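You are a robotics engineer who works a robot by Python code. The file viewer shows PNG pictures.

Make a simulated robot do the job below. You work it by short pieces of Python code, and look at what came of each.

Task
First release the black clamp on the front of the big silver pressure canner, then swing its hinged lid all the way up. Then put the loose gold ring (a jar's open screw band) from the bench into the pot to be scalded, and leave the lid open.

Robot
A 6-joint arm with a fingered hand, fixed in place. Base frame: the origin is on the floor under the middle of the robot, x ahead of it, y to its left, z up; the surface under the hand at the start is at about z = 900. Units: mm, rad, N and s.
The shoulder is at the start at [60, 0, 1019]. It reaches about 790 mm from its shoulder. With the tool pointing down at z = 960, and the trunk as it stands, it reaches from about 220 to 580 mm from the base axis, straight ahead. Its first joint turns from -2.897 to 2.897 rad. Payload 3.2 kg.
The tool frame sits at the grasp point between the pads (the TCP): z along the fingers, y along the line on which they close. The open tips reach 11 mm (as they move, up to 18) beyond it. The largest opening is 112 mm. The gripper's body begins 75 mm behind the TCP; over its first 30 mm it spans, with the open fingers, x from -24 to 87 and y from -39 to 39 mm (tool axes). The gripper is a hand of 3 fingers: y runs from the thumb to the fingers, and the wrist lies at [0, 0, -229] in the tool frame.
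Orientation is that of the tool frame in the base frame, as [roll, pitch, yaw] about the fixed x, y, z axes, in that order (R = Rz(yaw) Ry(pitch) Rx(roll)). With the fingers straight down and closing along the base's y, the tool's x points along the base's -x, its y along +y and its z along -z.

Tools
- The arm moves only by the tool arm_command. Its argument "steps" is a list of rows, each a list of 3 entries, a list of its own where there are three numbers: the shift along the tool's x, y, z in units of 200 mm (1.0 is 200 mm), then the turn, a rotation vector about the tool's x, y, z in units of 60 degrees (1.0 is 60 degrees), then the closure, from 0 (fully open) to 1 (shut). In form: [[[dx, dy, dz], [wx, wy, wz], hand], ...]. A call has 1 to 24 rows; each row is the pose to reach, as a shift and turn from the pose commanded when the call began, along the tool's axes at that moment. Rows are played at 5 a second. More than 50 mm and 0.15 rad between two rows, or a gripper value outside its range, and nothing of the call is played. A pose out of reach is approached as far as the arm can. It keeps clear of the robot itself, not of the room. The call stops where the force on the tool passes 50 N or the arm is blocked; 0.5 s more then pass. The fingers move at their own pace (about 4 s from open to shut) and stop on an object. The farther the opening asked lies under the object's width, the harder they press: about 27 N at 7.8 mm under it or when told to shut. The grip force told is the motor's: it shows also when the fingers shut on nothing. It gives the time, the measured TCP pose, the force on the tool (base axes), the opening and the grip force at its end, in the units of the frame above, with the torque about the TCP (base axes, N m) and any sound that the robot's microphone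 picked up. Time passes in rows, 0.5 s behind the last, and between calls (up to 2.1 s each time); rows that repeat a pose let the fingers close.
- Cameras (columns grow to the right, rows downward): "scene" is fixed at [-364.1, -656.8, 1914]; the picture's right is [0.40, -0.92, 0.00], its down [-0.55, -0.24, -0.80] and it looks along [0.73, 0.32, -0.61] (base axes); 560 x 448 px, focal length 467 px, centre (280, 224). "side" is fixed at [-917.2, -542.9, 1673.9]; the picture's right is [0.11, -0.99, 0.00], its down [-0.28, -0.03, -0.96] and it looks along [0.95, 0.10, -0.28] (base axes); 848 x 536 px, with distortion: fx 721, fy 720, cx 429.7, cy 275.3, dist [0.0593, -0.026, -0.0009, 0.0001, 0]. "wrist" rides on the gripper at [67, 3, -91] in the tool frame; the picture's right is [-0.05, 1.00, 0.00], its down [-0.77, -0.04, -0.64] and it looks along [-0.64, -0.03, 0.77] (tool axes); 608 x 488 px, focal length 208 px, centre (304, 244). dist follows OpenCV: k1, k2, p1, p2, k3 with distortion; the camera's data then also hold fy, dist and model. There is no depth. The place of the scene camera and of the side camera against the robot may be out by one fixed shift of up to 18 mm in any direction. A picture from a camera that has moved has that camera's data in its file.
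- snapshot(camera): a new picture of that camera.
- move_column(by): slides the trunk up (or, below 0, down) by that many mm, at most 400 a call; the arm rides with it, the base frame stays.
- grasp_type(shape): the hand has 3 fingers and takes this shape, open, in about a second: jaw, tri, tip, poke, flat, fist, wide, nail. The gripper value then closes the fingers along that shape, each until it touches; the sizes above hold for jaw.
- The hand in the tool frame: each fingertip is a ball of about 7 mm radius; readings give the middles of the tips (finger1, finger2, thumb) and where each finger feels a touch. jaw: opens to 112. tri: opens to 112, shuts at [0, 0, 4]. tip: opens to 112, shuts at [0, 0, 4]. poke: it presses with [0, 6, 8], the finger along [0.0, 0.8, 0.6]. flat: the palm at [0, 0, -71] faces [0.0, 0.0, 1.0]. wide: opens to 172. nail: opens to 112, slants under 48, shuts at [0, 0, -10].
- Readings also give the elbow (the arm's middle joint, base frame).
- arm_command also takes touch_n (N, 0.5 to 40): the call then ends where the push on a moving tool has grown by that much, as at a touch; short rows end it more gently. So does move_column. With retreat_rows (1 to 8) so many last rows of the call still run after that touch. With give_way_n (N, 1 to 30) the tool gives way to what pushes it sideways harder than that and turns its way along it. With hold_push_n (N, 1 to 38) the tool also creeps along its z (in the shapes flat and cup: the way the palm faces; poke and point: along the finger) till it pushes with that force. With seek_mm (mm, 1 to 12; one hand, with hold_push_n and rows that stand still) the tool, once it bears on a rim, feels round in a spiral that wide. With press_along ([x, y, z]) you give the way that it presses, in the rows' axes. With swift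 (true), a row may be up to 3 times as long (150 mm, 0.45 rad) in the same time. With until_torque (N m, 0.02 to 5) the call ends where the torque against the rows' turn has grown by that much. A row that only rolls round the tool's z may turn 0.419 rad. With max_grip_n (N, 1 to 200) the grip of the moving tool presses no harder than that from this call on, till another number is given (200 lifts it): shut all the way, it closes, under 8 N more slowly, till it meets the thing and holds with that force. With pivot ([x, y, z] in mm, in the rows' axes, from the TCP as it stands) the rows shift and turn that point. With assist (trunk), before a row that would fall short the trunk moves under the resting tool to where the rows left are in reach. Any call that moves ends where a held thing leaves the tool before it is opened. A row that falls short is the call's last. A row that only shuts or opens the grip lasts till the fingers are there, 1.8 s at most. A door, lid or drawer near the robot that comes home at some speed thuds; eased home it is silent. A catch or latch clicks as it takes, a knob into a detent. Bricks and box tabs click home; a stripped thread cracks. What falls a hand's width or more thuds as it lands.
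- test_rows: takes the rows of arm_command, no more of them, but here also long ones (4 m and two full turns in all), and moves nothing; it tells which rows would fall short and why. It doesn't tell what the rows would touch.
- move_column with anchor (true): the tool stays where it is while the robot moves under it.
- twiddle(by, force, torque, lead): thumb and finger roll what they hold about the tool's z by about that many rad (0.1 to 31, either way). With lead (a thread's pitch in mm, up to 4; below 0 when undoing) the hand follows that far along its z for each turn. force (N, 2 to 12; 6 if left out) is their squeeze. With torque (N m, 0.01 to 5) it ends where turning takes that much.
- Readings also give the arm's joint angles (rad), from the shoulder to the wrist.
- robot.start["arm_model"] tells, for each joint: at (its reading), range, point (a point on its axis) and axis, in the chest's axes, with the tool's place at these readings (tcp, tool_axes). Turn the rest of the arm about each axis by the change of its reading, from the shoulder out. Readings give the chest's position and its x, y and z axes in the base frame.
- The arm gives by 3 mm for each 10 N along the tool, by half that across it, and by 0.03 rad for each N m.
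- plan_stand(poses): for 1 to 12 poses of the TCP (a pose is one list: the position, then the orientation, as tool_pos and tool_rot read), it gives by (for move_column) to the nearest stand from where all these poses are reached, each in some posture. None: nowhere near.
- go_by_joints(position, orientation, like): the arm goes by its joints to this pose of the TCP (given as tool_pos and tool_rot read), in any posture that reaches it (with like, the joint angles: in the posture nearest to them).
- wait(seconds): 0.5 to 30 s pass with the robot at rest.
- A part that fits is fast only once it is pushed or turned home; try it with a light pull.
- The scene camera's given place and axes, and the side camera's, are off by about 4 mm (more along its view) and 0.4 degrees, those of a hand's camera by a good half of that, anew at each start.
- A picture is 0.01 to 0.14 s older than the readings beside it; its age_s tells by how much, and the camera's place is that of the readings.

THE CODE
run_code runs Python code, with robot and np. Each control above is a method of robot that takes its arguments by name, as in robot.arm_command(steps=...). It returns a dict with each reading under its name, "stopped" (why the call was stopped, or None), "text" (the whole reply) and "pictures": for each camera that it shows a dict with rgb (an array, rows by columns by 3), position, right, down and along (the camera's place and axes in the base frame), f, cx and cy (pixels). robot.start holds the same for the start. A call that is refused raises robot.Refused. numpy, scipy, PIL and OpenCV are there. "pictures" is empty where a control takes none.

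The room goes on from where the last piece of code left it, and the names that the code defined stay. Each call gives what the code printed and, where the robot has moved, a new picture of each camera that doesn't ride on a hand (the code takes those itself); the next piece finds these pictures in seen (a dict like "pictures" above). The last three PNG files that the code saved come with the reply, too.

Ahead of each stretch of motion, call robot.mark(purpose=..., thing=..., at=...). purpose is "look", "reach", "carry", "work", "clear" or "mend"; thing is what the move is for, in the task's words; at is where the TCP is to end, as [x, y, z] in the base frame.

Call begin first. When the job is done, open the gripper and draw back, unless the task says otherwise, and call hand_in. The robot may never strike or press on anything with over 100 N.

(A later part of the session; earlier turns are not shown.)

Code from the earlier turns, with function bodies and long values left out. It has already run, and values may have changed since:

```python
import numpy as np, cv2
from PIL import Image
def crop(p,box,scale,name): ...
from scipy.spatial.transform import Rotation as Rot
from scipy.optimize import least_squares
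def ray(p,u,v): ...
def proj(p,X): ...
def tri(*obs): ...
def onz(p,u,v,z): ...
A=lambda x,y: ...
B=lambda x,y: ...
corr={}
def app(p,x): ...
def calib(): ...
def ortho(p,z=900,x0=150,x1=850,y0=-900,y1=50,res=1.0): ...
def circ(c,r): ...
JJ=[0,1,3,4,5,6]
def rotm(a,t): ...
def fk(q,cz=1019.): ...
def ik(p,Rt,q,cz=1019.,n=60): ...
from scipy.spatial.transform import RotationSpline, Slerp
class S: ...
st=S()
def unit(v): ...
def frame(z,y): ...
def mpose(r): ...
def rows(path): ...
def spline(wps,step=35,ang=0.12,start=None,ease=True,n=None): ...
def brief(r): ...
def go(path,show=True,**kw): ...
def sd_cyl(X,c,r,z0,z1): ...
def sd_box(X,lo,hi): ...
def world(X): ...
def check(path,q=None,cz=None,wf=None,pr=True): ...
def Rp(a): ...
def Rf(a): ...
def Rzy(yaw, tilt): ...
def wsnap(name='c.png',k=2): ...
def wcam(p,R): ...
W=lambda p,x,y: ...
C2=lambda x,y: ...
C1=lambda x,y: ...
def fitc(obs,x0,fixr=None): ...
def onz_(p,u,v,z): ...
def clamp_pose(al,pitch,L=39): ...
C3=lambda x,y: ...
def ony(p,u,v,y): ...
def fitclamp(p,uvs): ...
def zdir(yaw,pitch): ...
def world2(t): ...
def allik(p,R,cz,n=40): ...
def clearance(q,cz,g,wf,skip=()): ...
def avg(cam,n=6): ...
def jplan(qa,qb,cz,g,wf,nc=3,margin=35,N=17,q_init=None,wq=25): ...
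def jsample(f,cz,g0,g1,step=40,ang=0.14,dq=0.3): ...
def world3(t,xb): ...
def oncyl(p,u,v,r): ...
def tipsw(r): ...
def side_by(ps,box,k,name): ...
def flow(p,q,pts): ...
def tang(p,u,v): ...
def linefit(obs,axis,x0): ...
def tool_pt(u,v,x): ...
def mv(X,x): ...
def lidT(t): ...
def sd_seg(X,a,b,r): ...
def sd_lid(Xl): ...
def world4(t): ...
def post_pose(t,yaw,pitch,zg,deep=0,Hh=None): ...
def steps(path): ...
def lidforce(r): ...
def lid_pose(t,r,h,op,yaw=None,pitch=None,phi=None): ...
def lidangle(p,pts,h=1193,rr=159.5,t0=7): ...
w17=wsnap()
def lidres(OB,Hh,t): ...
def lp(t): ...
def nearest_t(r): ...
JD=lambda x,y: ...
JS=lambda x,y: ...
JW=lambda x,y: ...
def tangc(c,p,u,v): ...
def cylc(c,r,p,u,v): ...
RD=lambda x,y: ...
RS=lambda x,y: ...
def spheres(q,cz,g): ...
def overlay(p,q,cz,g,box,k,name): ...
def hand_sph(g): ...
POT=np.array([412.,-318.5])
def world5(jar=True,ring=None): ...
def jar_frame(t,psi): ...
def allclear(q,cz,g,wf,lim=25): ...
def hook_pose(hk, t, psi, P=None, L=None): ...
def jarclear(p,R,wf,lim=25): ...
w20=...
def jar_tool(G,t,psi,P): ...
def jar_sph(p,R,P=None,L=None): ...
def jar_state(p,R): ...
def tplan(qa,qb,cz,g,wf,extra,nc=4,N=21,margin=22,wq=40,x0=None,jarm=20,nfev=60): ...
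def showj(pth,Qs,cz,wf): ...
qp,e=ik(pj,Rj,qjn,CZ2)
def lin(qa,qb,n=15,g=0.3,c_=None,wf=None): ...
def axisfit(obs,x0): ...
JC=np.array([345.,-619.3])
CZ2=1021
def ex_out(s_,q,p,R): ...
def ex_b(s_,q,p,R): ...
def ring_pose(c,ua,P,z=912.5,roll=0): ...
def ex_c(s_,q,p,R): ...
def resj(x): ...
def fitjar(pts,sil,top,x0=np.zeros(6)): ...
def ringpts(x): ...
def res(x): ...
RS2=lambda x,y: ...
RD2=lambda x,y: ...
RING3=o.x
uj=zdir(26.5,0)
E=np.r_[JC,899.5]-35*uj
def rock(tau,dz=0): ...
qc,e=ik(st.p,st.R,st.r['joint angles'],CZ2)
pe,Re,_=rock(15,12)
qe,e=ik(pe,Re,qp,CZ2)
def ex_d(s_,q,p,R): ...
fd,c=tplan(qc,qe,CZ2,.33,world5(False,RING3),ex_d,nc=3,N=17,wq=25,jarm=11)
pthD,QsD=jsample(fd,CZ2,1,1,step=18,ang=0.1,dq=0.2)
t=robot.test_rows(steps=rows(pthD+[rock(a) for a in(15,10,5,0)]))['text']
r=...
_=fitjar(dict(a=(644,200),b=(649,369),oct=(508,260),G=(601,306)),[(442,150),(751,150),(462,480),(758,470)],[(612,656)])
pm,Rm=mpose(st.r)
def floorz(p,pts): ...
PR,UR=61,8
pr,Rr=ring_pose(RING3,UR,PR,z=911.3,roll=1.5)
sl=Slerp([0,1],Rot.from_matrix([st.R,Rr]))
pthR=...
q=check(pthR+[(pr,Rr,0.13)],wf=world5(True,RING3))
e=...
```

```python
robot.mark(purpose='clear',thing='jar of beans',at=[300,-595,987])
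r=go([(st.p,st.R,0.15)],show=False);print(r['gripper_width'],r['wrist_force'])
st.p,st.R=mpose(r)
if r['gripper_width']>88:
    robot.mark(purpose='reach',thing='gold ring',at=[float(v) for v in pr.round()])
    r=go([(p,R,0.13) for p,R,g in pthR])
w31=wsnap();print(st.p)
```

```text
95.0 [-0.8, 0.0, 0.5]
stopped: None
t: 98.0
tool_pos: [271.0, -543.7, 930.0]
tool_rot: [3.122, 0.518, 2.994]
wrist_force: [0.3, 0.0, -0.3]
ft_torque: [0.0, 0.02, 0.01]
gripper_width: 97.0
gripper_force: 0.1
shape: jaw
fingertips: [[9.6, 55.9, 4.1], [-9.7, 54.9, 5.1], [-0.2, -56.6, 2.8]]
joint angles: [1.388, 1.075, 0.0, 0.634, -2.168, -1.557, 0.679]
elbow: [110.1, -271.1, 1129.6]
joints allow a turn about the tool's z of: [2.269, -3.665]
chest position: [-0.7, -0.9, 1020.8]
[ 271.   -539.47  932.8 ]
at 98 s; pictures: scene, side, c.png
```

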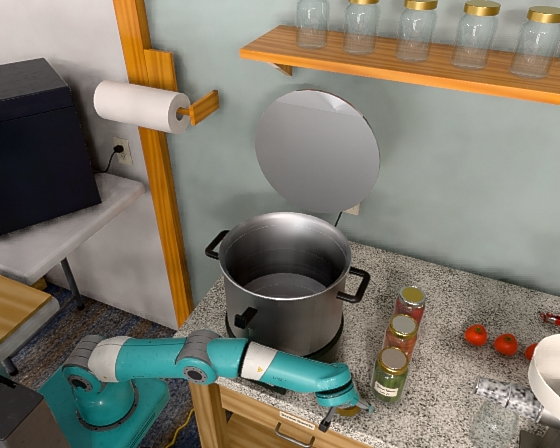

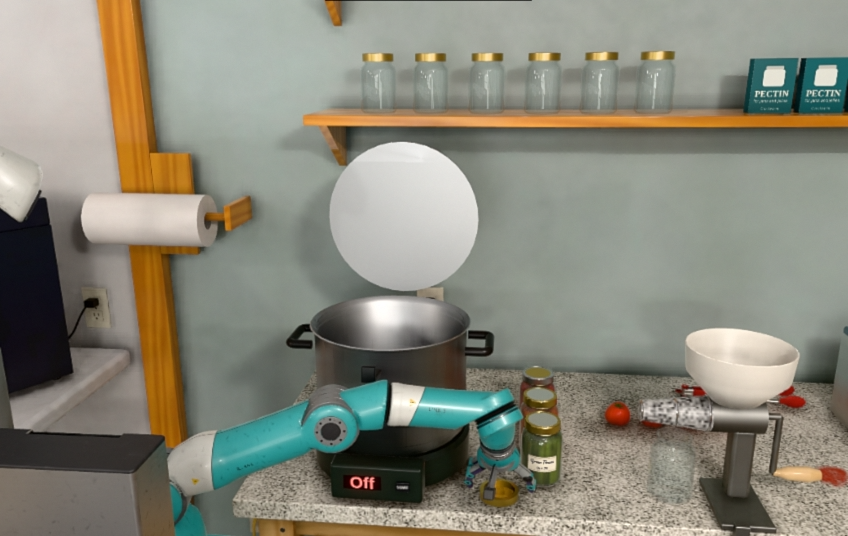

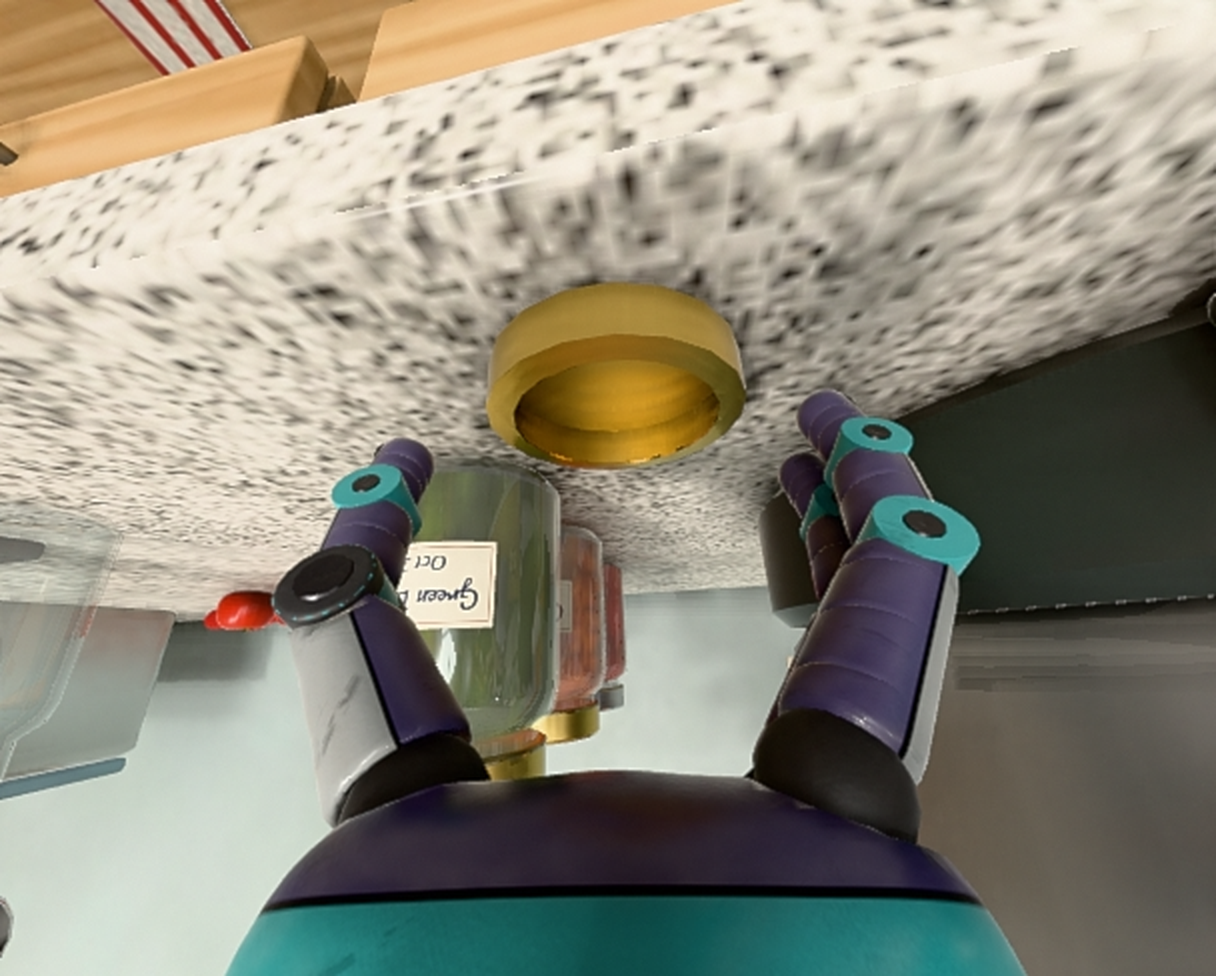

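```python
st.p,st.R=mpose(st.r);c31=wcam(st.p,st.R)
topo=[(488,410),(505,375),(545,348),(610,334),(680,342),(725,362),(746,395),(725,433),(680,457),(610,468),(545,459),(505,440)];bot=[(500,335),(545,298),(610,282),(680,291),(725,320)]
def res(x):
    f_=lambda pts,z:[np.linalg.norm(onz_(*W(c31,*a),z)[:2]-x[:2])-36 for a in pts]
    return f_(topo,x[2])+f_(bot,x[3])
o=least_squares(res,[275,-540,915,900]);print(o.x,o.fun.round(1),w31['position'],c31['position'])
RING3=o.x[:2];zb=0.5*(o.x[3]+899.5)
pr,Rr=ring_pose(RING3,UR,PR,z=zb+11.3,roll=1.5);print(pr)
if np.linalg.norm(RING3-[275,-541])<8:
    r=go([(pr+[0,0,9],Rr,0.16),(pr+[0,0,5],Rr,0.2),(pr+[0,0,2.5],Rr,0.22),(pr,Rr,0.22)],touch_n=3)
    up=np.array([0,0,1.0 if r['stopped'] else 0])
    r=go([(st.p+up,st.R,1.0)],max_grip_n=12)
    print(tipsw(r))
w32=wsnap()
```

```text
[ 275.45 -541.17  914.01  899.43] [ 0.4 -0.2  0.2  0.  -0.7 -0.3  0.4  0.4  0.2 -0.5 -0.6  0.5  0.2  0.  -0.1 -0.1  0.1] [ 168.9 -524.3  975.3] [ 169.01 -527.31  975.92]
[ 273.51 -540.99  914.26]
stopped: stopped in row 4: the force on the tool changed by as much as was asked; the commanded pose now lies on the row's line, as far along as the tool got
t: 99.7
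tool_pos: [273.7, -540.0, 915.9]
tool_rot: [3.113, 0.502, 2.989]
wrist_force: [-0.1, 0.0, -0.5]
ft_torque: [0.01, 0.01, -0.02]
gripper_width: 88.3
gripper_force: 0.1
shape: jaw
fingertips: [[9.8, 51.5, 4.2], [-9.7, 50.1, 5.3], [0.4, -50.3, 2.7]]
joint angles: [1.377, 1.08, 0.0, 0.67, -2.192, -1.52, 0.66]
elbow: [111.1, -271.5, 1129.8]
joints allow a turn about the tool's z of: [2.269, -3.665]
chest position: [-0.7, -0.8, 1020.8]
stopped in row 4: the force on the tool changed by as much as was asked; the commanded pose now lies on the row's line, as far along as the tool got
stopped: None
t: 100.4
tool_pos: [274.1, -539.9, 917.1]
tool_rot: [3.113, 0.502, 2.989]
wrist_force: [0.5, 0.1, 0.1]
ft_torque: [0.02, 0.02, -0.01]
gripper_width: 78.6
gripper_force: 0.0
shape: jaw
fingertips: [[10.0, 43.5, 3.7], [-9.9, 45.4, 5.7], [-0.3, -46.2, 3.0]]
joint angles: [1.377, 1.08, 0.0, 0.668, -2.192, -1.522, 0.663]
elbow: [111.1, -271.5, 1129.8]
joints allow a turn about the tool's z of: [2.269, -3.665]
chest position: [-0.7, -0.8, 1020.8]
[[ 273.23 -495.67  910.14]
 [ 291.69 -496.53  918.01]
 [ 269.41 -585.82  913.46]]
at 101 s; pictures: scene, side, c.png
```

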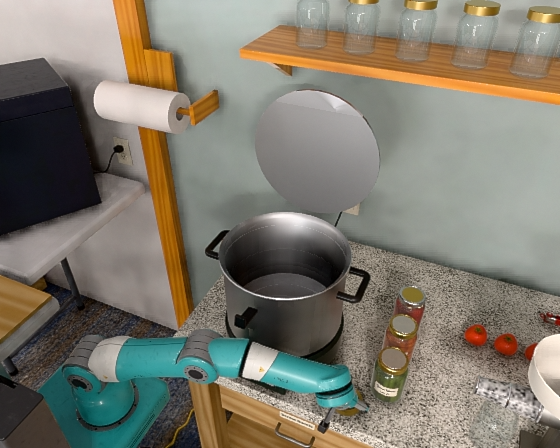

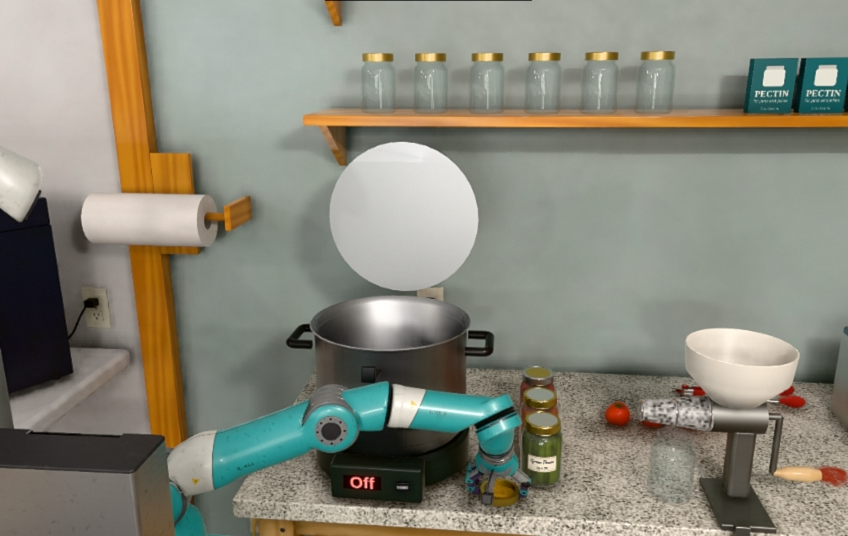

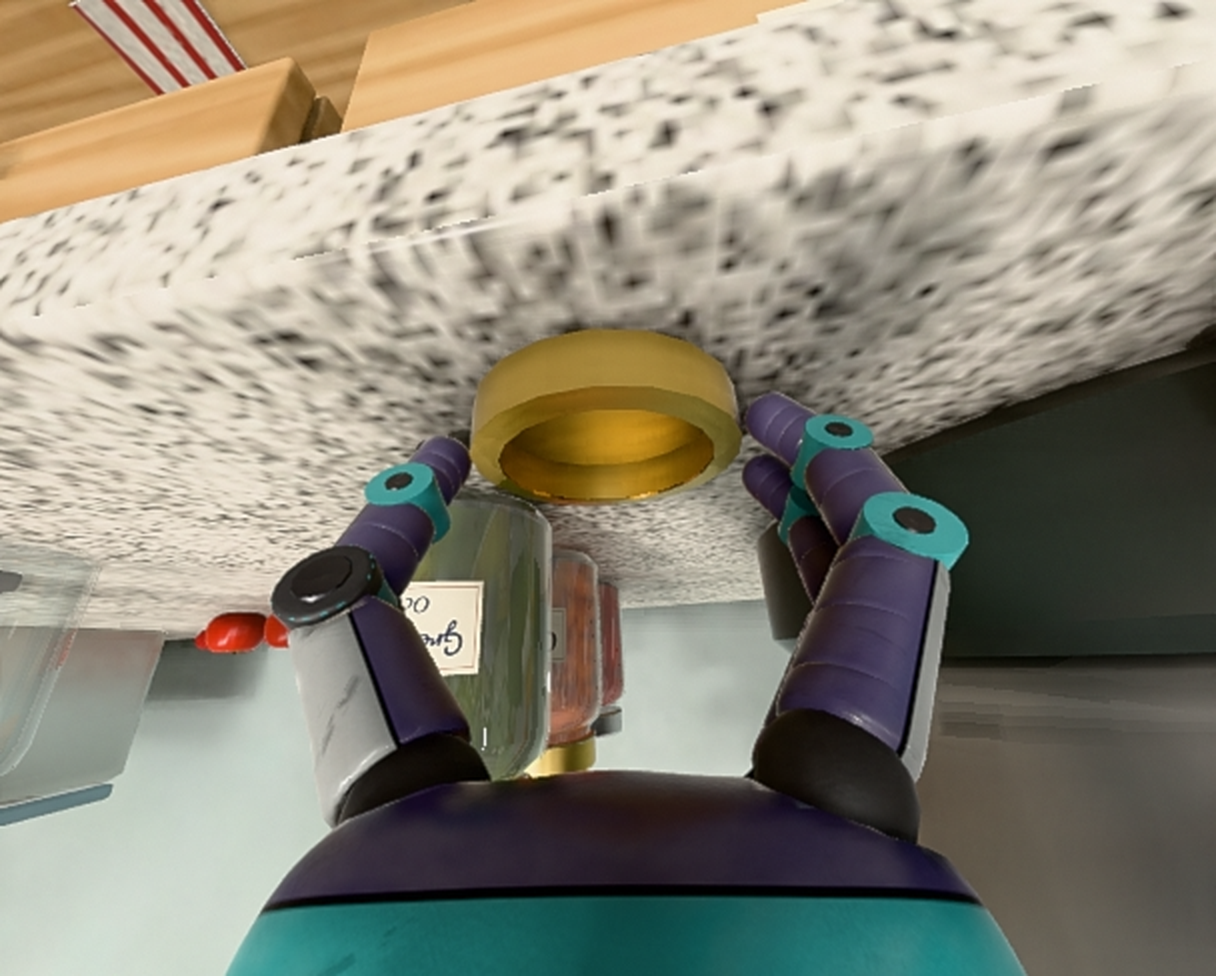

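```python
w33=wsnap()
side_by([w32,w33],(180,150,430,280),3,'a.png')
```

```text
at 101 s; pictures: c.png, a.png
```

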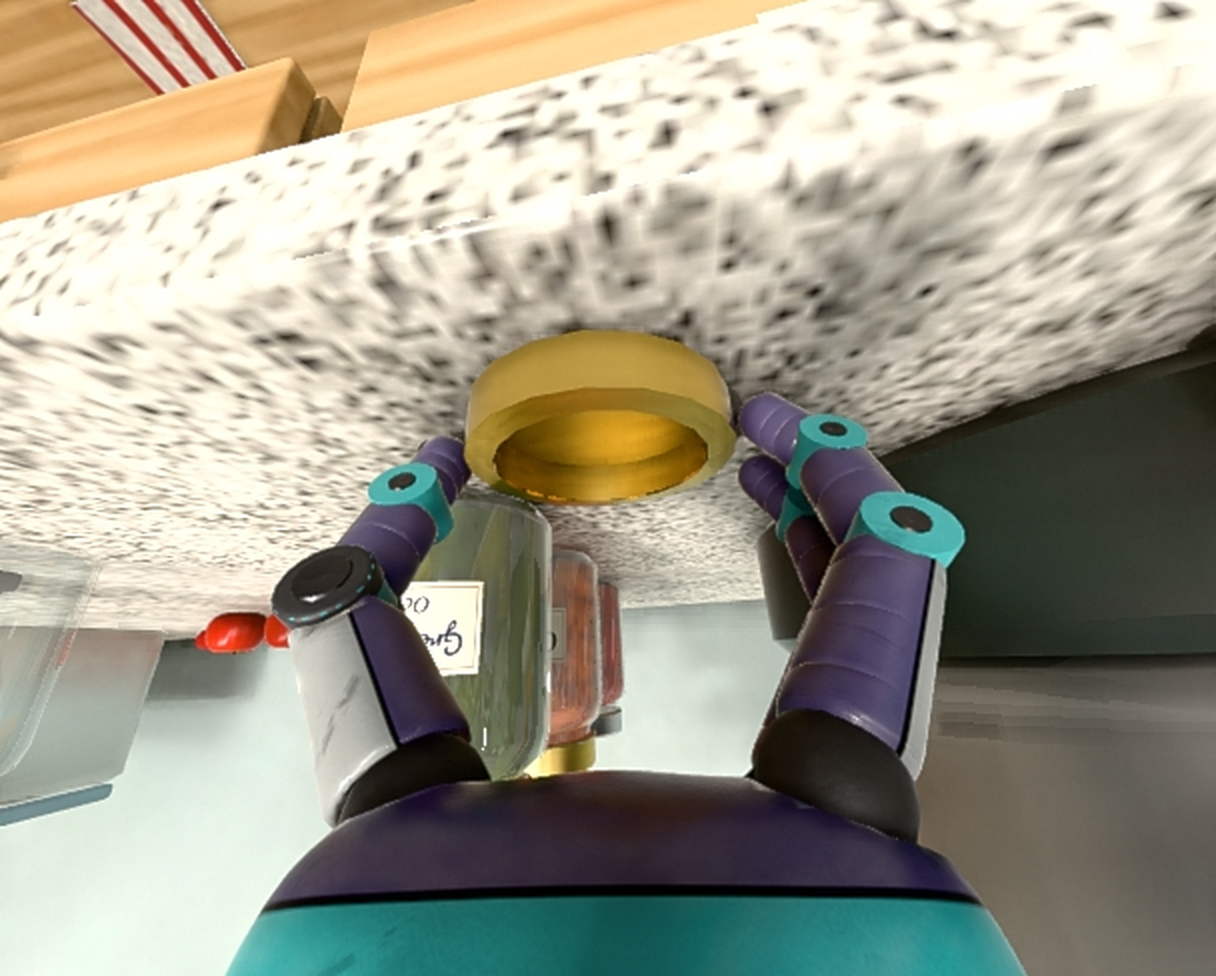

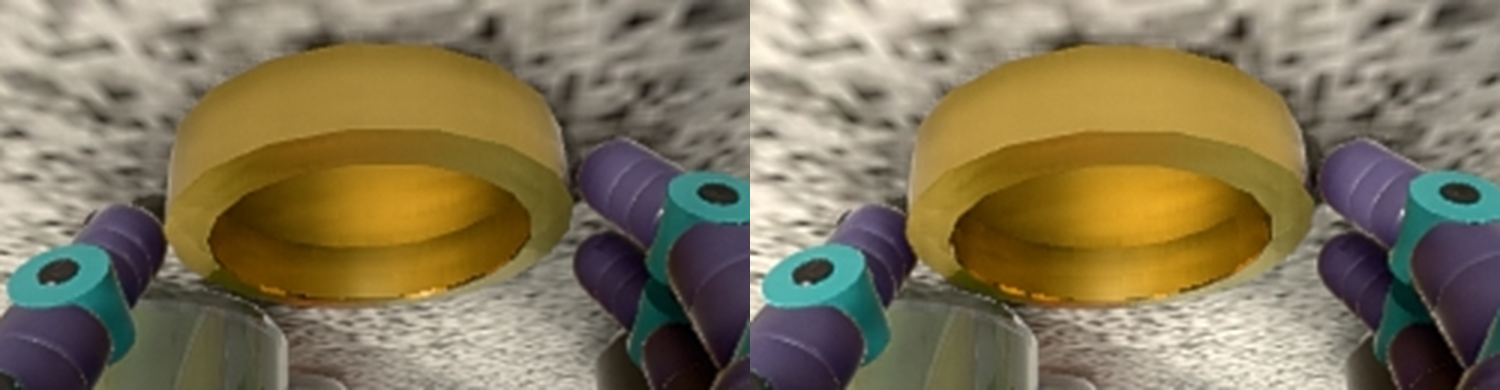

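```python
f1=st.p+st.R@np.array([10,44,4]);Q=rotm(zdir(UR,0),np.radians(1.8))
p2=f1+Q@(st.p-f1)-[0,0,0.8];R2=Q@st.R;print([p2+R2@np.array(t) for t in([10,43,4],[-10,43,4],[0,-44,3])])
r=go([(p2,R2,0.29),(p2,R2,1),(p2,R2,1)],max_grip_n=12)
print(tipsw(r))
if 60<r['gripper_width']<78 and r['gripper_force']>6:
    robot.mark(purpose='carry',thing='gold ring',at=[440,-340,1010])
    r=go([(p2+[0,0,6],R2,1),(p2+[-5,0,15],R2,1),(p2+[-14,0,26],R2,1)])
w34=wsnap()
```

```text
[array([ 272.9 , -496.27,  908.83]), array([ 290.19, -499.24,  918.44]), array([ 269.04, -583.76,  909.6 ])]
stopped: None
t: 103.0
tool_pos: [274.6, -539.9, 914.7]
tool_rot: [3.074, 0.505, 2.972]
wrist_force: [-1.4, -0.1, 0.4]
mean force: [0.08, -0.31, 0.58]
ft_torque: [-0.01, -0.03, -0.05]
gripper_width: 63.1
gripper_force: 11.8
shape: jaw
fingertips: [[10.1, 37.9, 4.7], [-10.5, 36.3, 5.1], [0.5, -42.0, 3.0]]
touch: [[9.6, 34.5, 5.4], [-7.5, 32.4, 4.9], [-1.0, -37.0, 3.6]]
joint angles: [1.381, 1.134, 0.0, 0.564, -2.152, -1.613, 0.735]
elbow: [113.5, -276.9, 1113.7]
joints allow a turn about the tool's z of: [2.269, -3.665]
chest position: [-0.7, -0.7, 1020.8]
[[ 273.34 -501.    907.95]
 [ 291.09 -505.63  917.47]
 [ 269.91 -581.41  909.36]]
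stopped: None
t: 104.3
tool_pos: [259.2, -541.1, 938.5]
tool_rot: [3.074, 0.503, 2.972]
wrist_force: [0.4, -0.2, 0.0]
ft_torque: [0.01, 0.03, -0.01]
gripper_width: 62.9
gripper_force: 11.6
shape: jaw
fingertips: [[10.1, 37.6, 4.2], [-9.8, 35.9, 5.5], [0.5, -42.0, 3.0]]
touch: [[9.1, 34.4, 3.7], [-7.9, 31.8, 5.7], [-0.9, -37.2, 4.0]]
joint angles: [1.408, 1.124, 0.0, 0.494, -2.11, -1.726, 0.798]
elbow: [105.7, -276.8, 1115.7]
joints allow a turn about the tool's z of: [2.094, -4.014]
chest position: [-0.7, -0.8, 1020.8]
at 104 s; pictures: scene, side, c.png
```

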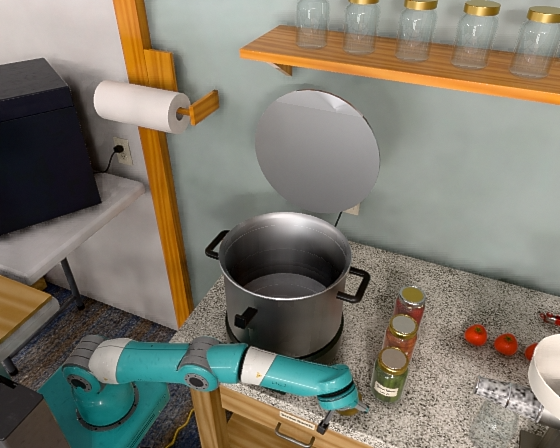

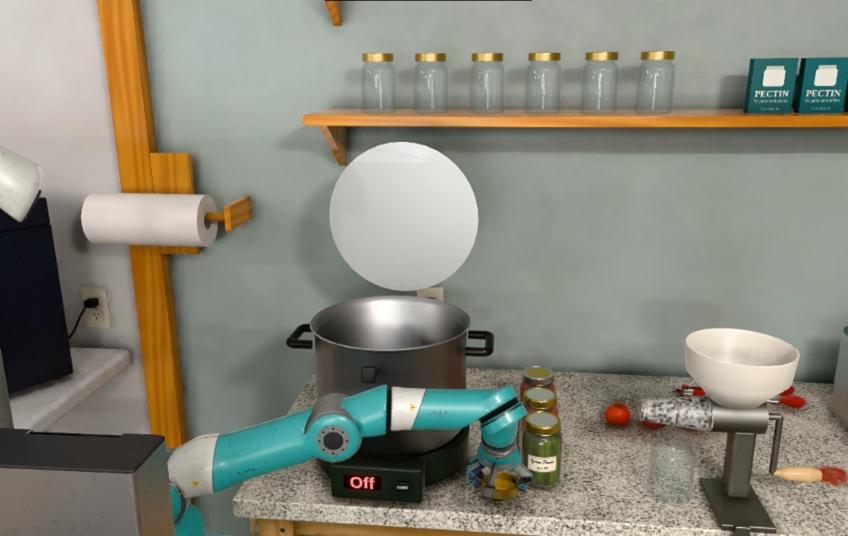

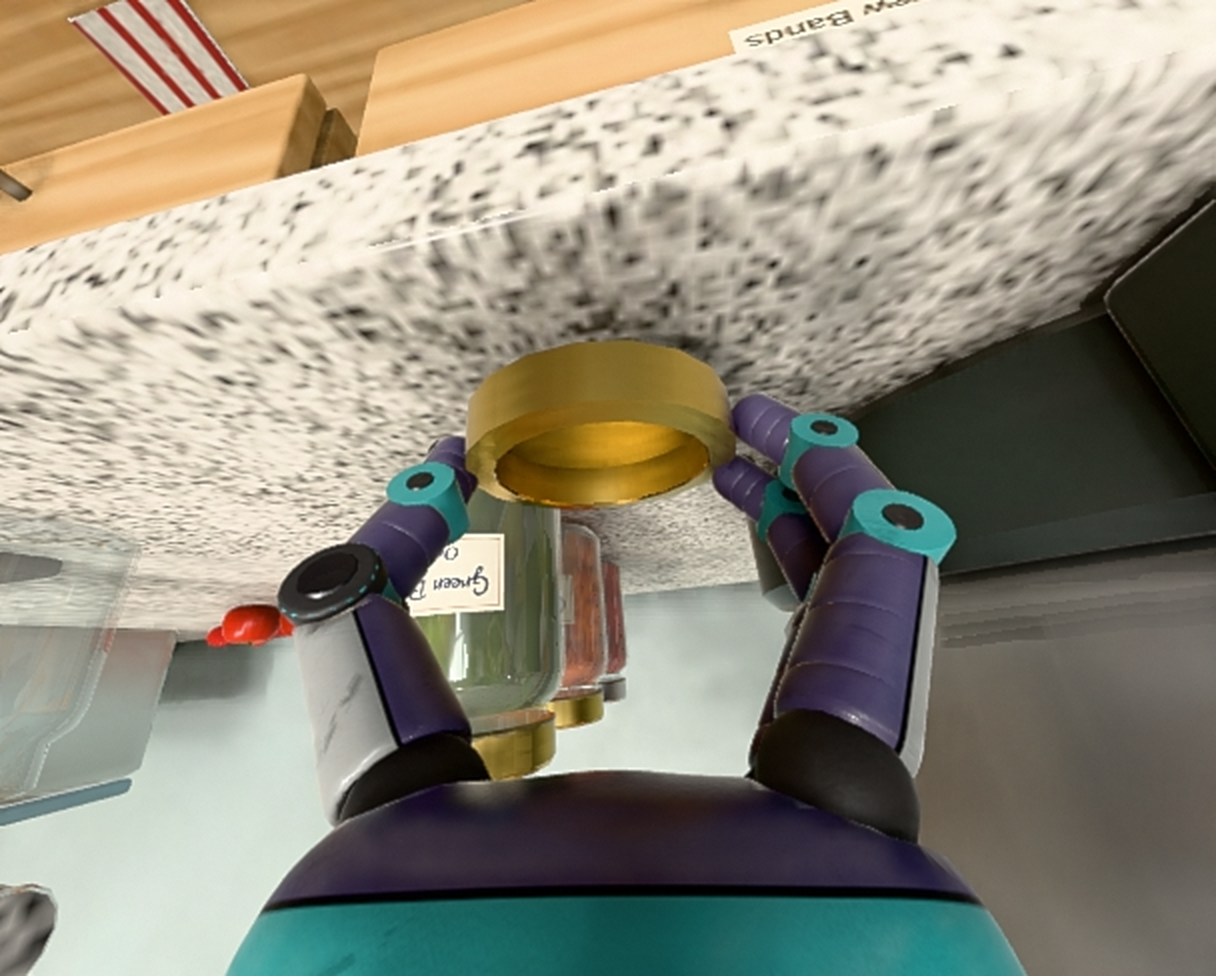

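```python
def world6():
    w_=world5(True)
    def wf(X):
        d=w_(X);Q=np.stack([np.linalg.norm(X[:,:2]-POT,axis=1),X[:,2]],1)
        d['pot']=np.minimum(sd_seg(Q,(145,950),(145,1186),5),sd_seg(Q,(146,1189),(154,1189),4));del d['plate'];return d
    return wf
_h2=hand_sph
def hand_sph(g):
    c,r_=_h2(g);return np.vstack([c,[0,0,6]]),np.r_[r_,37]
CZ3=1106;best=[]
for P in(61,66,72):
    best=[]
    for ua in(-5,5,15,25,35):
        for off in(20,40,60):
            for side in(-20,0,20):
                c=POT+off*zdir(ua,0)[:2]+side*zdir(ua+90,0)[:2];cl=[]
                for z in(975,1020,1100):
                    p,R=ring_pose(c,ua,P,z=z,roll=3.3);q,e=ik(p,R,[0.8,0.7,0,1.3,-2.4,-1.2,0.8],CZ3,60);cl.append(clearance(q,CZ3,.2,world6())[0] if e<1e-3 else -99)
                best.append((min(cl),cl,ua,off,side,q[JJ]))
    best.sort(key=lambda b:-b[0]);print(P);[print('  ',b) for b in best[:3]]
```

```text
61
   (19, [19, 39, 39], -5, 60, 20, array([ 0.86,  0.64,  1.14, -2.28, -1.35,  0.86]))
   (17, [17, 42, 42], -5, 60, 0, array([ 0.84,  0.57,  1.26, -2.29, -1.28,  0.83]))
   (16, [16, 42, 42], 5, 60, 0, array([ 0.83,  0.54,  1.31, -2.37, -1.16,  0.97]))
66
   (28, [28, 42, 42], -5, 60, 0, array([ 0.81,  0.61,  1.15, -2.36, -1.39,  0.97]))
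   (28, [28, 42, 42], 5, 60, 0, array([ 0.8 ,  0.59,  1.19, -2.43, -1.29,  1.11]))
   (27, [27, 39, 39], -5, 60, 20, array([ 0.83,  0.69,  1.02, -2.33, -1.47,  1.  ]))
72
   (36, [36, 42, 42], -5, 60, 0, array([ 0.77,  0.68,  0.99, -2.4 , -1.56,  1.13]))
   (35, [35, 42, 42], 5, 60, 0, array([ 0.77,  0.67,  1.02, -2.46, -1.49,  1.27]))
   (35, [35, 39, 39], 5, 60, 20, array([ 0.8 ,  0.73,  0.9 , -2.43, -1.56,  1.28]))
at 104 s; pictures: none, as the robot has not moved
```

```python
wf=world6()
qa=np.array(st.r['joint angles']);cz=1105.8
print(clearance(qa,cz,0.4,wf), allclear(qa,cz,0.4,wf,60))
q0=np.array([0.8,0.6,0,1.17,-2.4,-1.3,1.0])
for ua in (-5,5):
  for P in (61,66):
    q=q0
    for z in (975,1020,1060,1100,1140,1180,1220,1250):
        p,R=ring_pose(POT+60*zdir(ua,0)[:2],ua,P,z,roll=3.3)
        q,e=ik(p,R,q,cz)
        print(ua,P,z,p.round(),q[JJ].round(2),'e%.3f'%e,clearance(q,cz,0.4,wf))
a=robot.snapshot(camera='scene')['pictures']['scene'];b=robot.snapshot(camera='side')['pictures']['side']
Image.fromarray(a['rgb']).resize((1120,896),Image.LANCZOS).save('a.png');Image.fromarray(b['rgb']).resize((1696,1072),Image.LANCZOS).save('b.png');w=wsnap()
```

```text
(20, 'clamp', 42) {'clamp': (20, 42), 'jar': (43, 33)}
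-5 61 975 [ 470. -314.  978.] [ 0.84  0.72  1.49 -2.26 -0.89  0.45] e0.000 (17, 'pot', 47)
-5 61 1020 [ 470. -314. 1023.] [ 0.84  0.65  1.44 -2.29 -1.01  0.59] e0.000 (42, 'pot', 33)
-5 61 1060 [ 470. -314. 1063.] [ 0.84  0.6   1.36 -2.3  -1.14  0.71] e0.000 (42, 'pot', 33)
-5 61 1100 [ 470. -314. 1103.] [ 0.84  0.57  1.26 -2.29 -1.28  0.84] e0.000 (42, 'pot', 33)
-5 61 1140 [ 470. -314. 1143.] [ 0.84  0.56  1.12 -2.27 -1.44  0.97] e0.000 (42, 'pot', 33)
-5 61 1180 [ 470. -314. 1183.] [ 0.84  0.58  0.93 -2.21 -1.64  1.12] e0.000 (42, 'pot', 33)
-5 61 1220 [ 470. -314. 1223.] [ 0.84  0.66  0.64 -2.1  -1.91  1.33] e0.000 (48, 'pot', 33)
-5 61 1250 [ 470. -314. 1253.] [ 0.84  0.9   0.04 -1.81 -2.4   1.76] e0.045 (46, 'pot', 42)
-5 66 975 [ 470. -314.  979.] [ 0.81  0.74  1.41 -2.39 -0.96  0.63] e0.000 (28, 'pot', 46)
-5 66 1020 [ 470. -314. 1024.] [ 0.81  0.67  1.35 -2.4  -1.1   0.75] e0.000 (42, 'pot', 33)
-5 66 1060 [ 470. -314. 1064.] [ 0.81  0.64  1.26 -2.38 -1.24  0.86] e0.000 (42, 'pot', 33)
-5 66 1100 [ 470. -314. 1104.] [ 0.81  0.61  1.15 -2.36 -1.4   0.97] e0.000 (42, 'pot', 33)
-5 66 1140 [ 470. -314. 1144.] [ 0.81  0.62  0.99 -2.31 -1.58  1.1 ] e0.000 (42, 'pot', 33)
-5 66 1180 [ 470. -314. 1184.] [ 0.81  0.66  0.76 -2.21 -1.81  1.27] e0.000 (42, 'pot', 33)
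-5 66 1220 [ 470. -314. 1224.] [ 0.81  0.82  0.28 -1.99 -2.23  1.6 ] e0.029 (49, 'pot', 33)
-5 66 1250 [ 470. -314. 1254.] [ 0.81  0.75  0.33 -2.08 -2.18  1.53] e0.153 (66, 'pot', 33)
5 61 975 [ 470. -324.  978.] [ 0.83  0.69  1.54 -2.3  -0.76  0.58] e0.000 (15, 'pot', 47)
5 61 1020 [ 470. -324. 1023.] [ 0.83  0.62  1.49 -2.35 -0.89  0.72] e0.000 (42, 'pot', 33)
5 61 1060 [ 470. -324. 1063.] [ 0.83  0.57  1.41 -2.37 -1.02  0.85] e0.000 (42, 'pot', 33)
5 61 1100 [ 470. -324. 1103.] [ 0.83  0.54  1.31 -2.37 -1.16  0.97] e0.000 (42, 'pot', 33)
5 61 1140 [ 470. -324. 1143.] [ 0.83  0.53  1.18 -2.35 -1.32  1.09] e0.000 (42, 'pot', 33)
5 61 1180 [ 470. -324. 1183.] [ 0.83  0.54  1.   -2.31 -1.5   1.23] e0.000 (42, 'pot', 33)
5 61 1220 [ 470. -324. 1223.] [ 0.83  0.6   0.74 -2.23 -1.75  1.4 ] e0.000 (48, 'pot', 33)
5 61 1250 [ 470. -324. 1253.] [ 0.83  0.81  0.21 -1.99 -2.19  1.75] e0.003 (63, 'pot', 33)
5 66 975 [ 470. -324.  979.] [ 0.8   0.72  1.45 -2.44 -0.86  0.78] e0.000 (28, 'pot', 47)
5 66 1020 [ 470. -324. 1024.] [ 0.8   0.65  1.38 -2.46 -1.    0.9 ] e0.000 (42, 'pot', 33)
5 66 1060 [ 470. -324. 1064.] [ 0.8   0.61  1.3  -2.45 -1.14  1.  ] e0.000 (42, 'pot', 33)
5 66 1100 [ 470. -324. 1104.] [ 0.8   0.59  1.19 -2.43 -1.29  1.11] e0.000 (42, 'pot', 33)
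5 66 1140 [ 470. -324. 1144.] [ 0.8   0.59  1.04 -2.39 -1.47  1.23] e0.000 (42, 'pot', 33)
5 66 1180 [ 470. -324. 1184.] [ 0.8   0.62  0.82 -2.31 -1.7   1.38] e0.000 (42, 'pot', 33)
5 66 1220 [ 470. -324. 1224.] [ 0.8   0.78  0.36 -2.11 -2.11  1.68] e0.000 (48, 'pot', 33)
5 66 1250 [ 470. -324. 1254.] [ 0.8   0.74  0.36 -2.15 -2.11  1.65] e0.115 (65, 'pot', 33)
at 104 s; pictures: a.png, b.png, c.png
```

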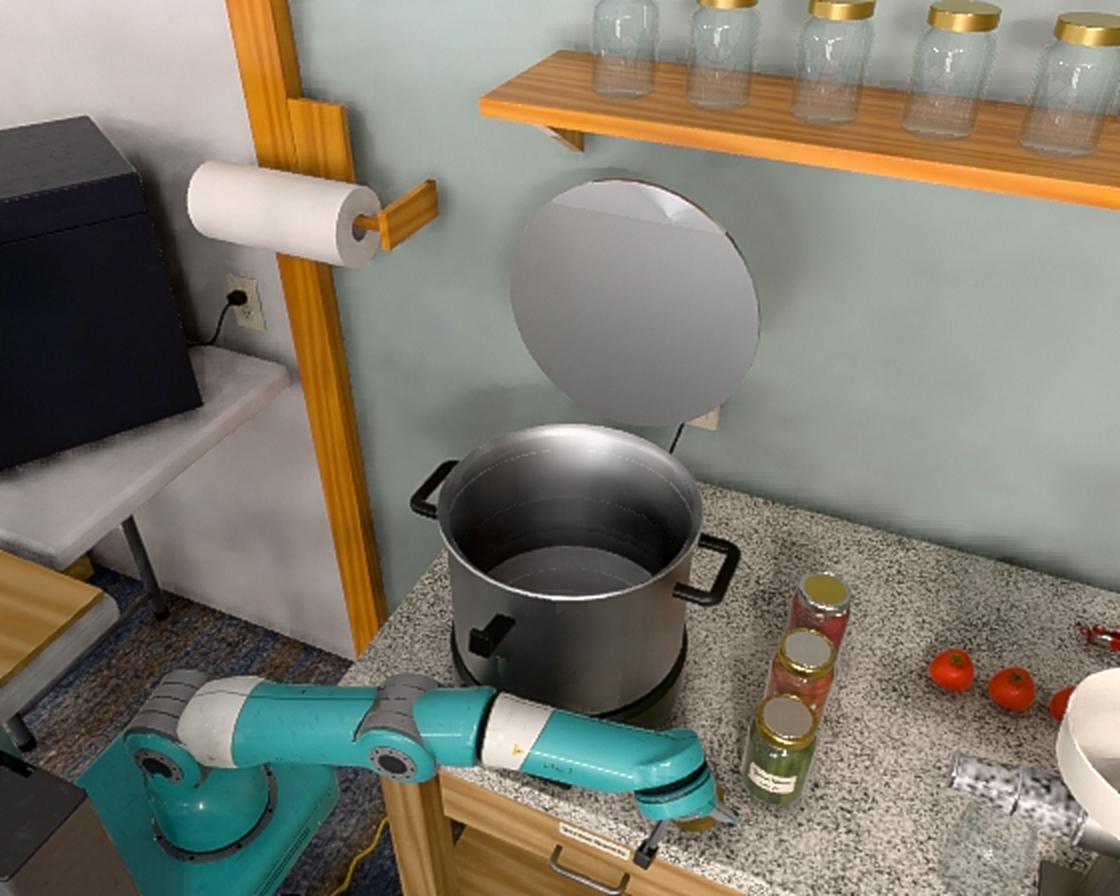

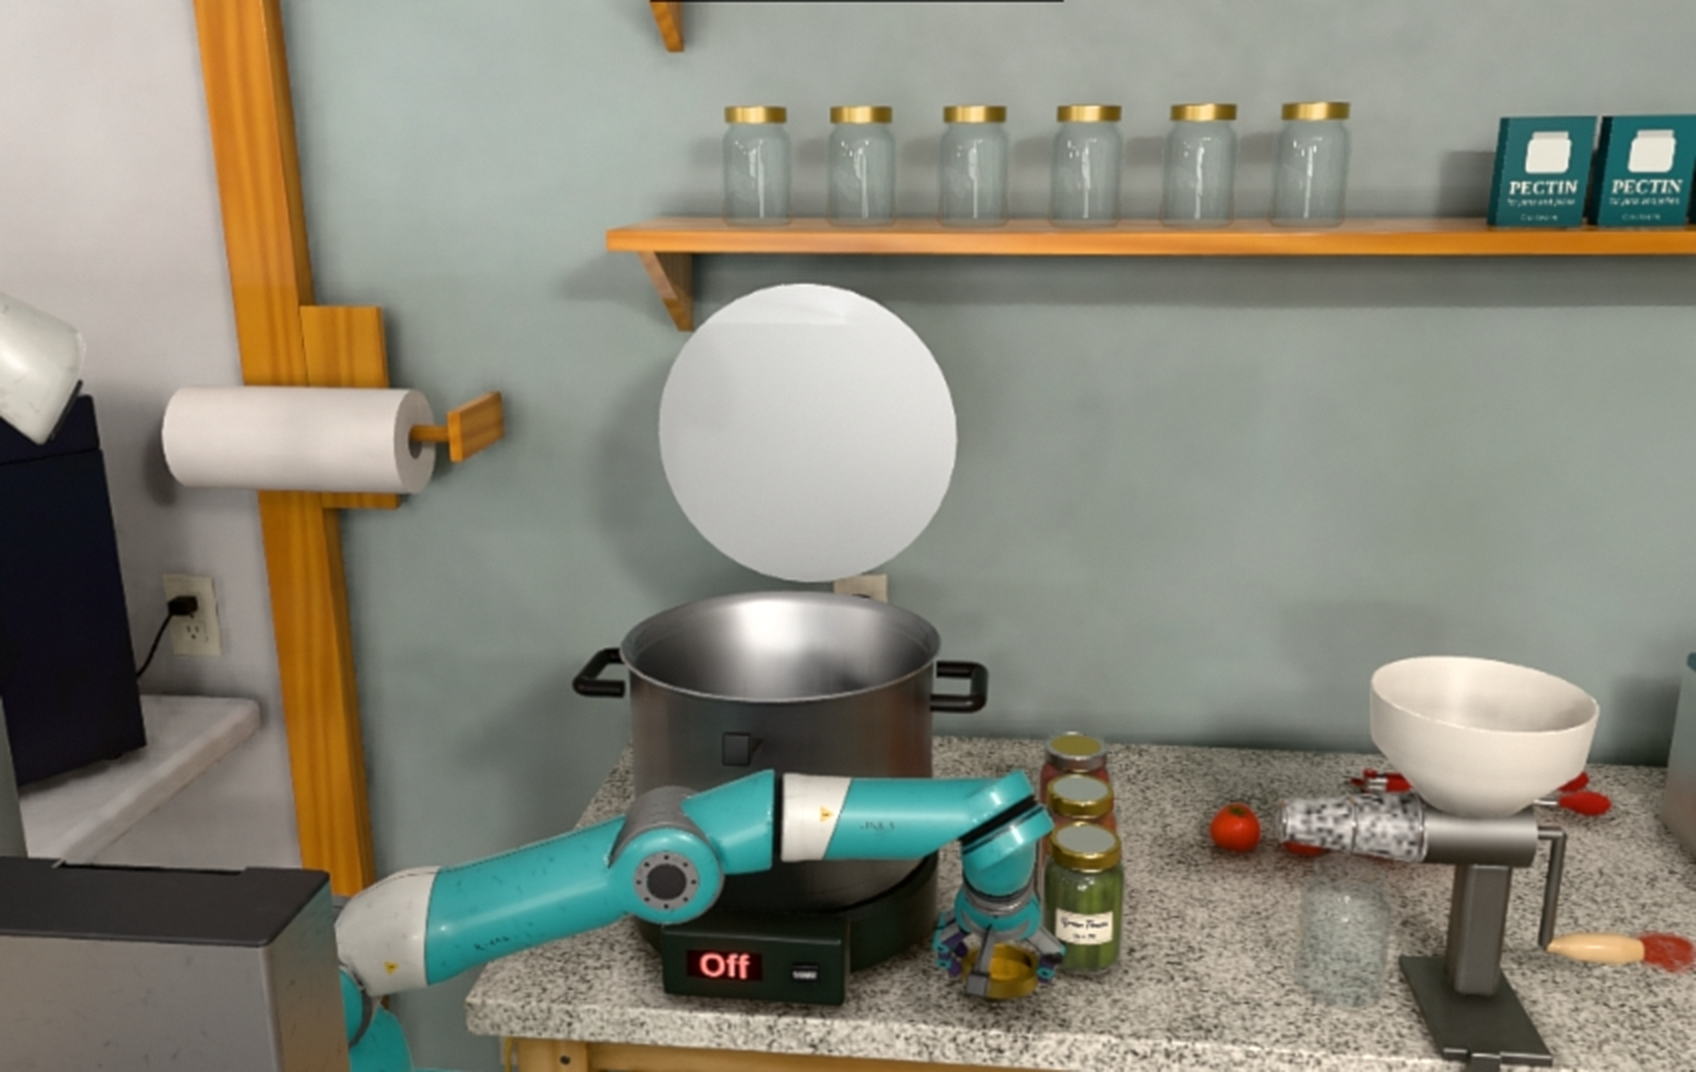

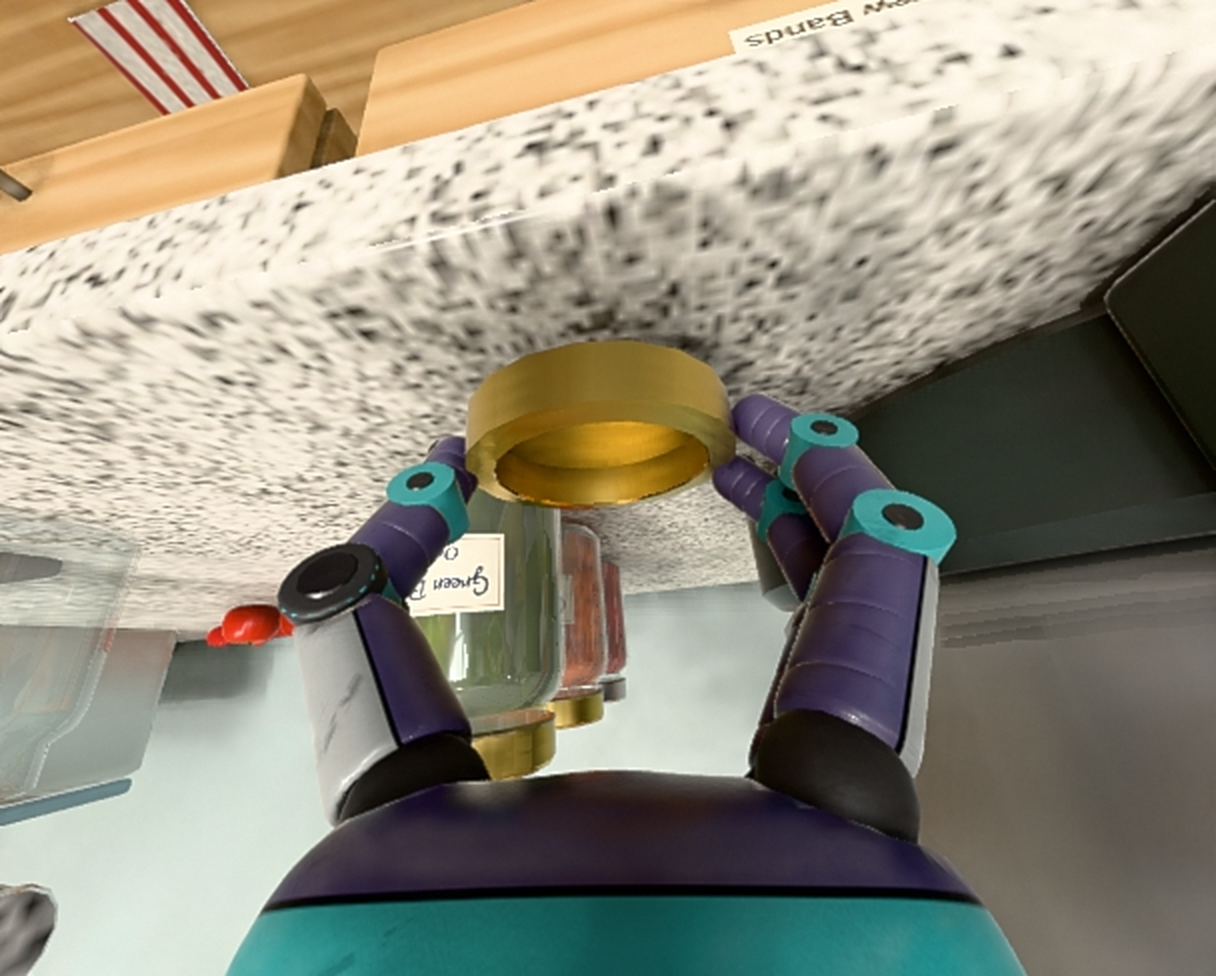

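```python
import time
ua=3;CD=POT+60*zdir(ua,0)[:2]
p,R=ring_pose(CD,ua,64,1150,roll=3.3);qb,e=ik(p,R,q0,cz);print(qb,e)
res=[]
for qi in (None,np.array([[0.3,-0.5,0.3,0,0,0],[0.35,-0.6,0.3,0,0,0],[0,-0.3,0,0,0,0]])):
    t=time.time();f,c=jplan(qa,qb,cz,0.4,wf,nc=3,margin=38,N=25,q_init=qi);res.append((c,f));print('cost',c,time.time()-t)
    path,Qs=jsample(f,cz,1,1,step=38,ang=0.12)
    for (p,R,g),q in zip(path,Qs):
        print(p.round(),q[JJ].round(2),'zdir',R[:,2].round(2),clearance(q,cz,0.4,wf),fk(q,cz)[2][2].round())
```

```text
[ 0.81  0.57  0.    1.04 -2.35 -1.48  1.18] 2.497229970774043e-07
cost 6512.392252104308 10.018012285232544
[ 257. -535. 1060.] [ 1.41  1.    0.62 -2.13 -1.68  0.77] zdir [ 0.49 -0.05 -0.87] (42, 'clamp', 42) [ 102. -264. 1237.]
[ 257. -533. 1095.] [ 1.41  0.91  0.67 -2.12 -1.65  0.76] zdir [ 0.51 -0.1  -0.85] (63, 'clamp', 42) [  99. -252. 1260.]
[ 258. -530. 1131.] [ 1.42  0.84  0.69 -2.11 -1.65  0.78] zdir [ 0.53 -0.14 -0.84] (58, 'pot', 9) [  97. -240. 1278.]
[ 263. -525. 1166.] [ 1.41  0.78  0.68 -2.09 -1.66  0.82] zdir [ 0.55 -0.18 -0.82] (46, 'pot', 7) [  97. -230. 1292.]
[ 270. -517. 1200.] [ 1.4   0.74  0.66 -2.07 -1.69  0.87] zdir [ 0.57 -0.21 -0.8 ] (38, 'pot', 6) [  98. -221. 1302.]
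[ 282. -505. 1231.] [ 1.38  0.7   0.61 -2.05 -1.74  0.94] zdir [ 0.58 -0.23 -0.78] (37, 'pot', 0) [ 102. -213. 1310.]
[ 299. -486. 1256.] [ 1.33  0.68  0.55 -2.03 -1.81  1.04] zdir [ 0.59 -0.23 -0.78] (38, 'pot', 33) [ 110. -206. 1314.]
[ 321. -464. 1271.] [ 1.27  0.67  0.48 -2.02 -1.89  1.16] zdir [ 0.58 -0.2  -0.79] (38, 'pot', 33) [ 122. -202. 1316.]
[ 347. -439. 1272.] [ 1.19  0.68  0.44 -2.03 -1.96  1.27] zdir [ 0.55 -0.16 -0.82] (37, 'pot', 33) [ 139. -197. 1315.]
[ 373. -416. 1262.] [ 1.11  0.69  0.44 -2.05 -2.    1.35] zdir [ 0.52 -0.12 -0.85] (38, 'pot', 33) [ 155. -192. 1313.]
[ 397. -395. 1247.] [ 1.03  0.69  0.47 -2.09 -2.    1.4 ] zdir [ 0.49 -0.07 -0.87] (45, 'pot', 33) [ 170. -185. 1312.]
[ 420. -375. 1229.] [ 0.97  0.69  0.55 -2.13 -1.95  1.41] zdir [ 0.46 -0.03 -0.89] (49, 'pot', 12) [ 181. -176. 1313.]
[ 441. -356. 1208.] [ 0.91  0.67  0.66 -2.19 -1.86  1.38] zdir [ 0.44  0.01 -0.9 ] (52, 'pot', 12) [ 189. -165. 1317.]
[ 459. -337. 1183.] [ 0.85  0.63  0.82 -2.26 -1.71  1.31] zdir [ 0.43  0.03 -0.9 ] (50, 'pot', 33) [ 193. -153. 1324.]
[ 470. -322. 1154.] [ 0.81  0.57  1.04 -2.35 -1.48  1.18] zdir [ 0.44  0.03 -0.9 ] (42, 'pot', 33) [ 189. -137. 1336.]
cost 6277.677093504061 8.059847593307495
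[ 258. -537. 1060.] [ 1.41  1.06  0.5  -2.08 -1.77  0.83] zdir [ 0.5  -0.03 -0.86] (31, 'clamp', 42) [ 103. -271. 1221.]
[ 258. -534. 1096.] [ 1.42  1.01  0.48 -2.04 -1.81  0.88] zdir [ 0.52 -0.06 -0.85] (42, 'clamp', 42) [ 100. -265. 1235.]
[ 258. -530. 1131.] [ 1.42  0.96  0.45 -2.01 -1.86  0.94] zdir [ 0.53 -0.09 -0.84] (53, 'clamp', 42) [  99. -259. 1248.]
[ 260. -523. 1165.] [ 1.42  0.91  0.42 -1.98 -1.91  1.  ] zdir [ 0.54 -0.12 -0.83] (47, 'pot', 7) [  99. -252. 1260.]
[ 265. -513. 1199.] [ 1.41  0.86  0.39 -1.96 -1.95  1.06] zdir [ 0.55 -0.15 -0.82] (39, 'pot', 6) [ 100. -243. 1273.]
[ 274. -499. 1230.] [ 1.38  0.81  0.38 -1.95 -1.98  1.12] zdir [ 0.56 -0.18 -0.81] (39, 'pot', 0) [ 104. -233. 1286.]
[ 290. -480. 1256.] [ 1.34  0.74  0.4  -1.96 -1.98  1.17] zdir [ 0.56 -0.19 -0.8 ] (37, 'pot', 33) [ 111. -219. 1301.]
[ 313. -458. 1271.] [ 1.28  0.67  0.47 -1.99 -1.95  1.2 ] zdir [ 0.57 -0.18 -0.8 ] (38, 'pot', 33) [ 120. -202. 1316.]
[ 340. -435. 1272.] [ 1.21  0.61  0.57 -2.05 -1.89  1.21] zdir [ 0.56 -0.16 -0.81] (38, 'pot', 33) [ 130. -185. 1328.]
[ 365. -413. 1262.] [ 1.13  0.57  0.69 -2.11 -1.82  1.2 ] zdir [ 0.55 -0.12 -0.83] (38, 'pot', 33) [ 139. -170. 1337.]
[ 389. -392. 1245.] [ 1.06  0.54  0.8  -2.17 -1.74  1.19] zdir [ 0.53 -0.09 -0.84] (45, 'pot', 33) [ 148. -157. 1343.]
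[ 409. -372. 1224.] [ 0.99  0.52  0.89 -2.23 -1.66  1.18] zdir [ 0.5  -0.06 -0.86] (49, 'pot', 12) [ 156. -147. 1346.]
[ 428. -353. 1201.] [ 0.93  0.51  0.98 -2.28 -1.59  1.17] zdir [ 0.48 -0.03 -0.88] (56, 'pot', 13) [ 165. -140. 1347.]
[ 448. -336. 1177.] [ 0.87  0.53  1.03 -2.32 -1.52  1.16] zdir [ 0.46  0.   -0.89] (61, 'pot', 33) [ 175. -136. 1344.]
[ 470. -322. 1154.] [ 0.81  0.57  1.04 -2.35 -1.48  1.18] zdir [ 0.44  0.03 -0.9 ] (42, 'pot', 33) [ 189. -137. 1336.]
at 104 s; pictures: none, as the robot has not moved
```

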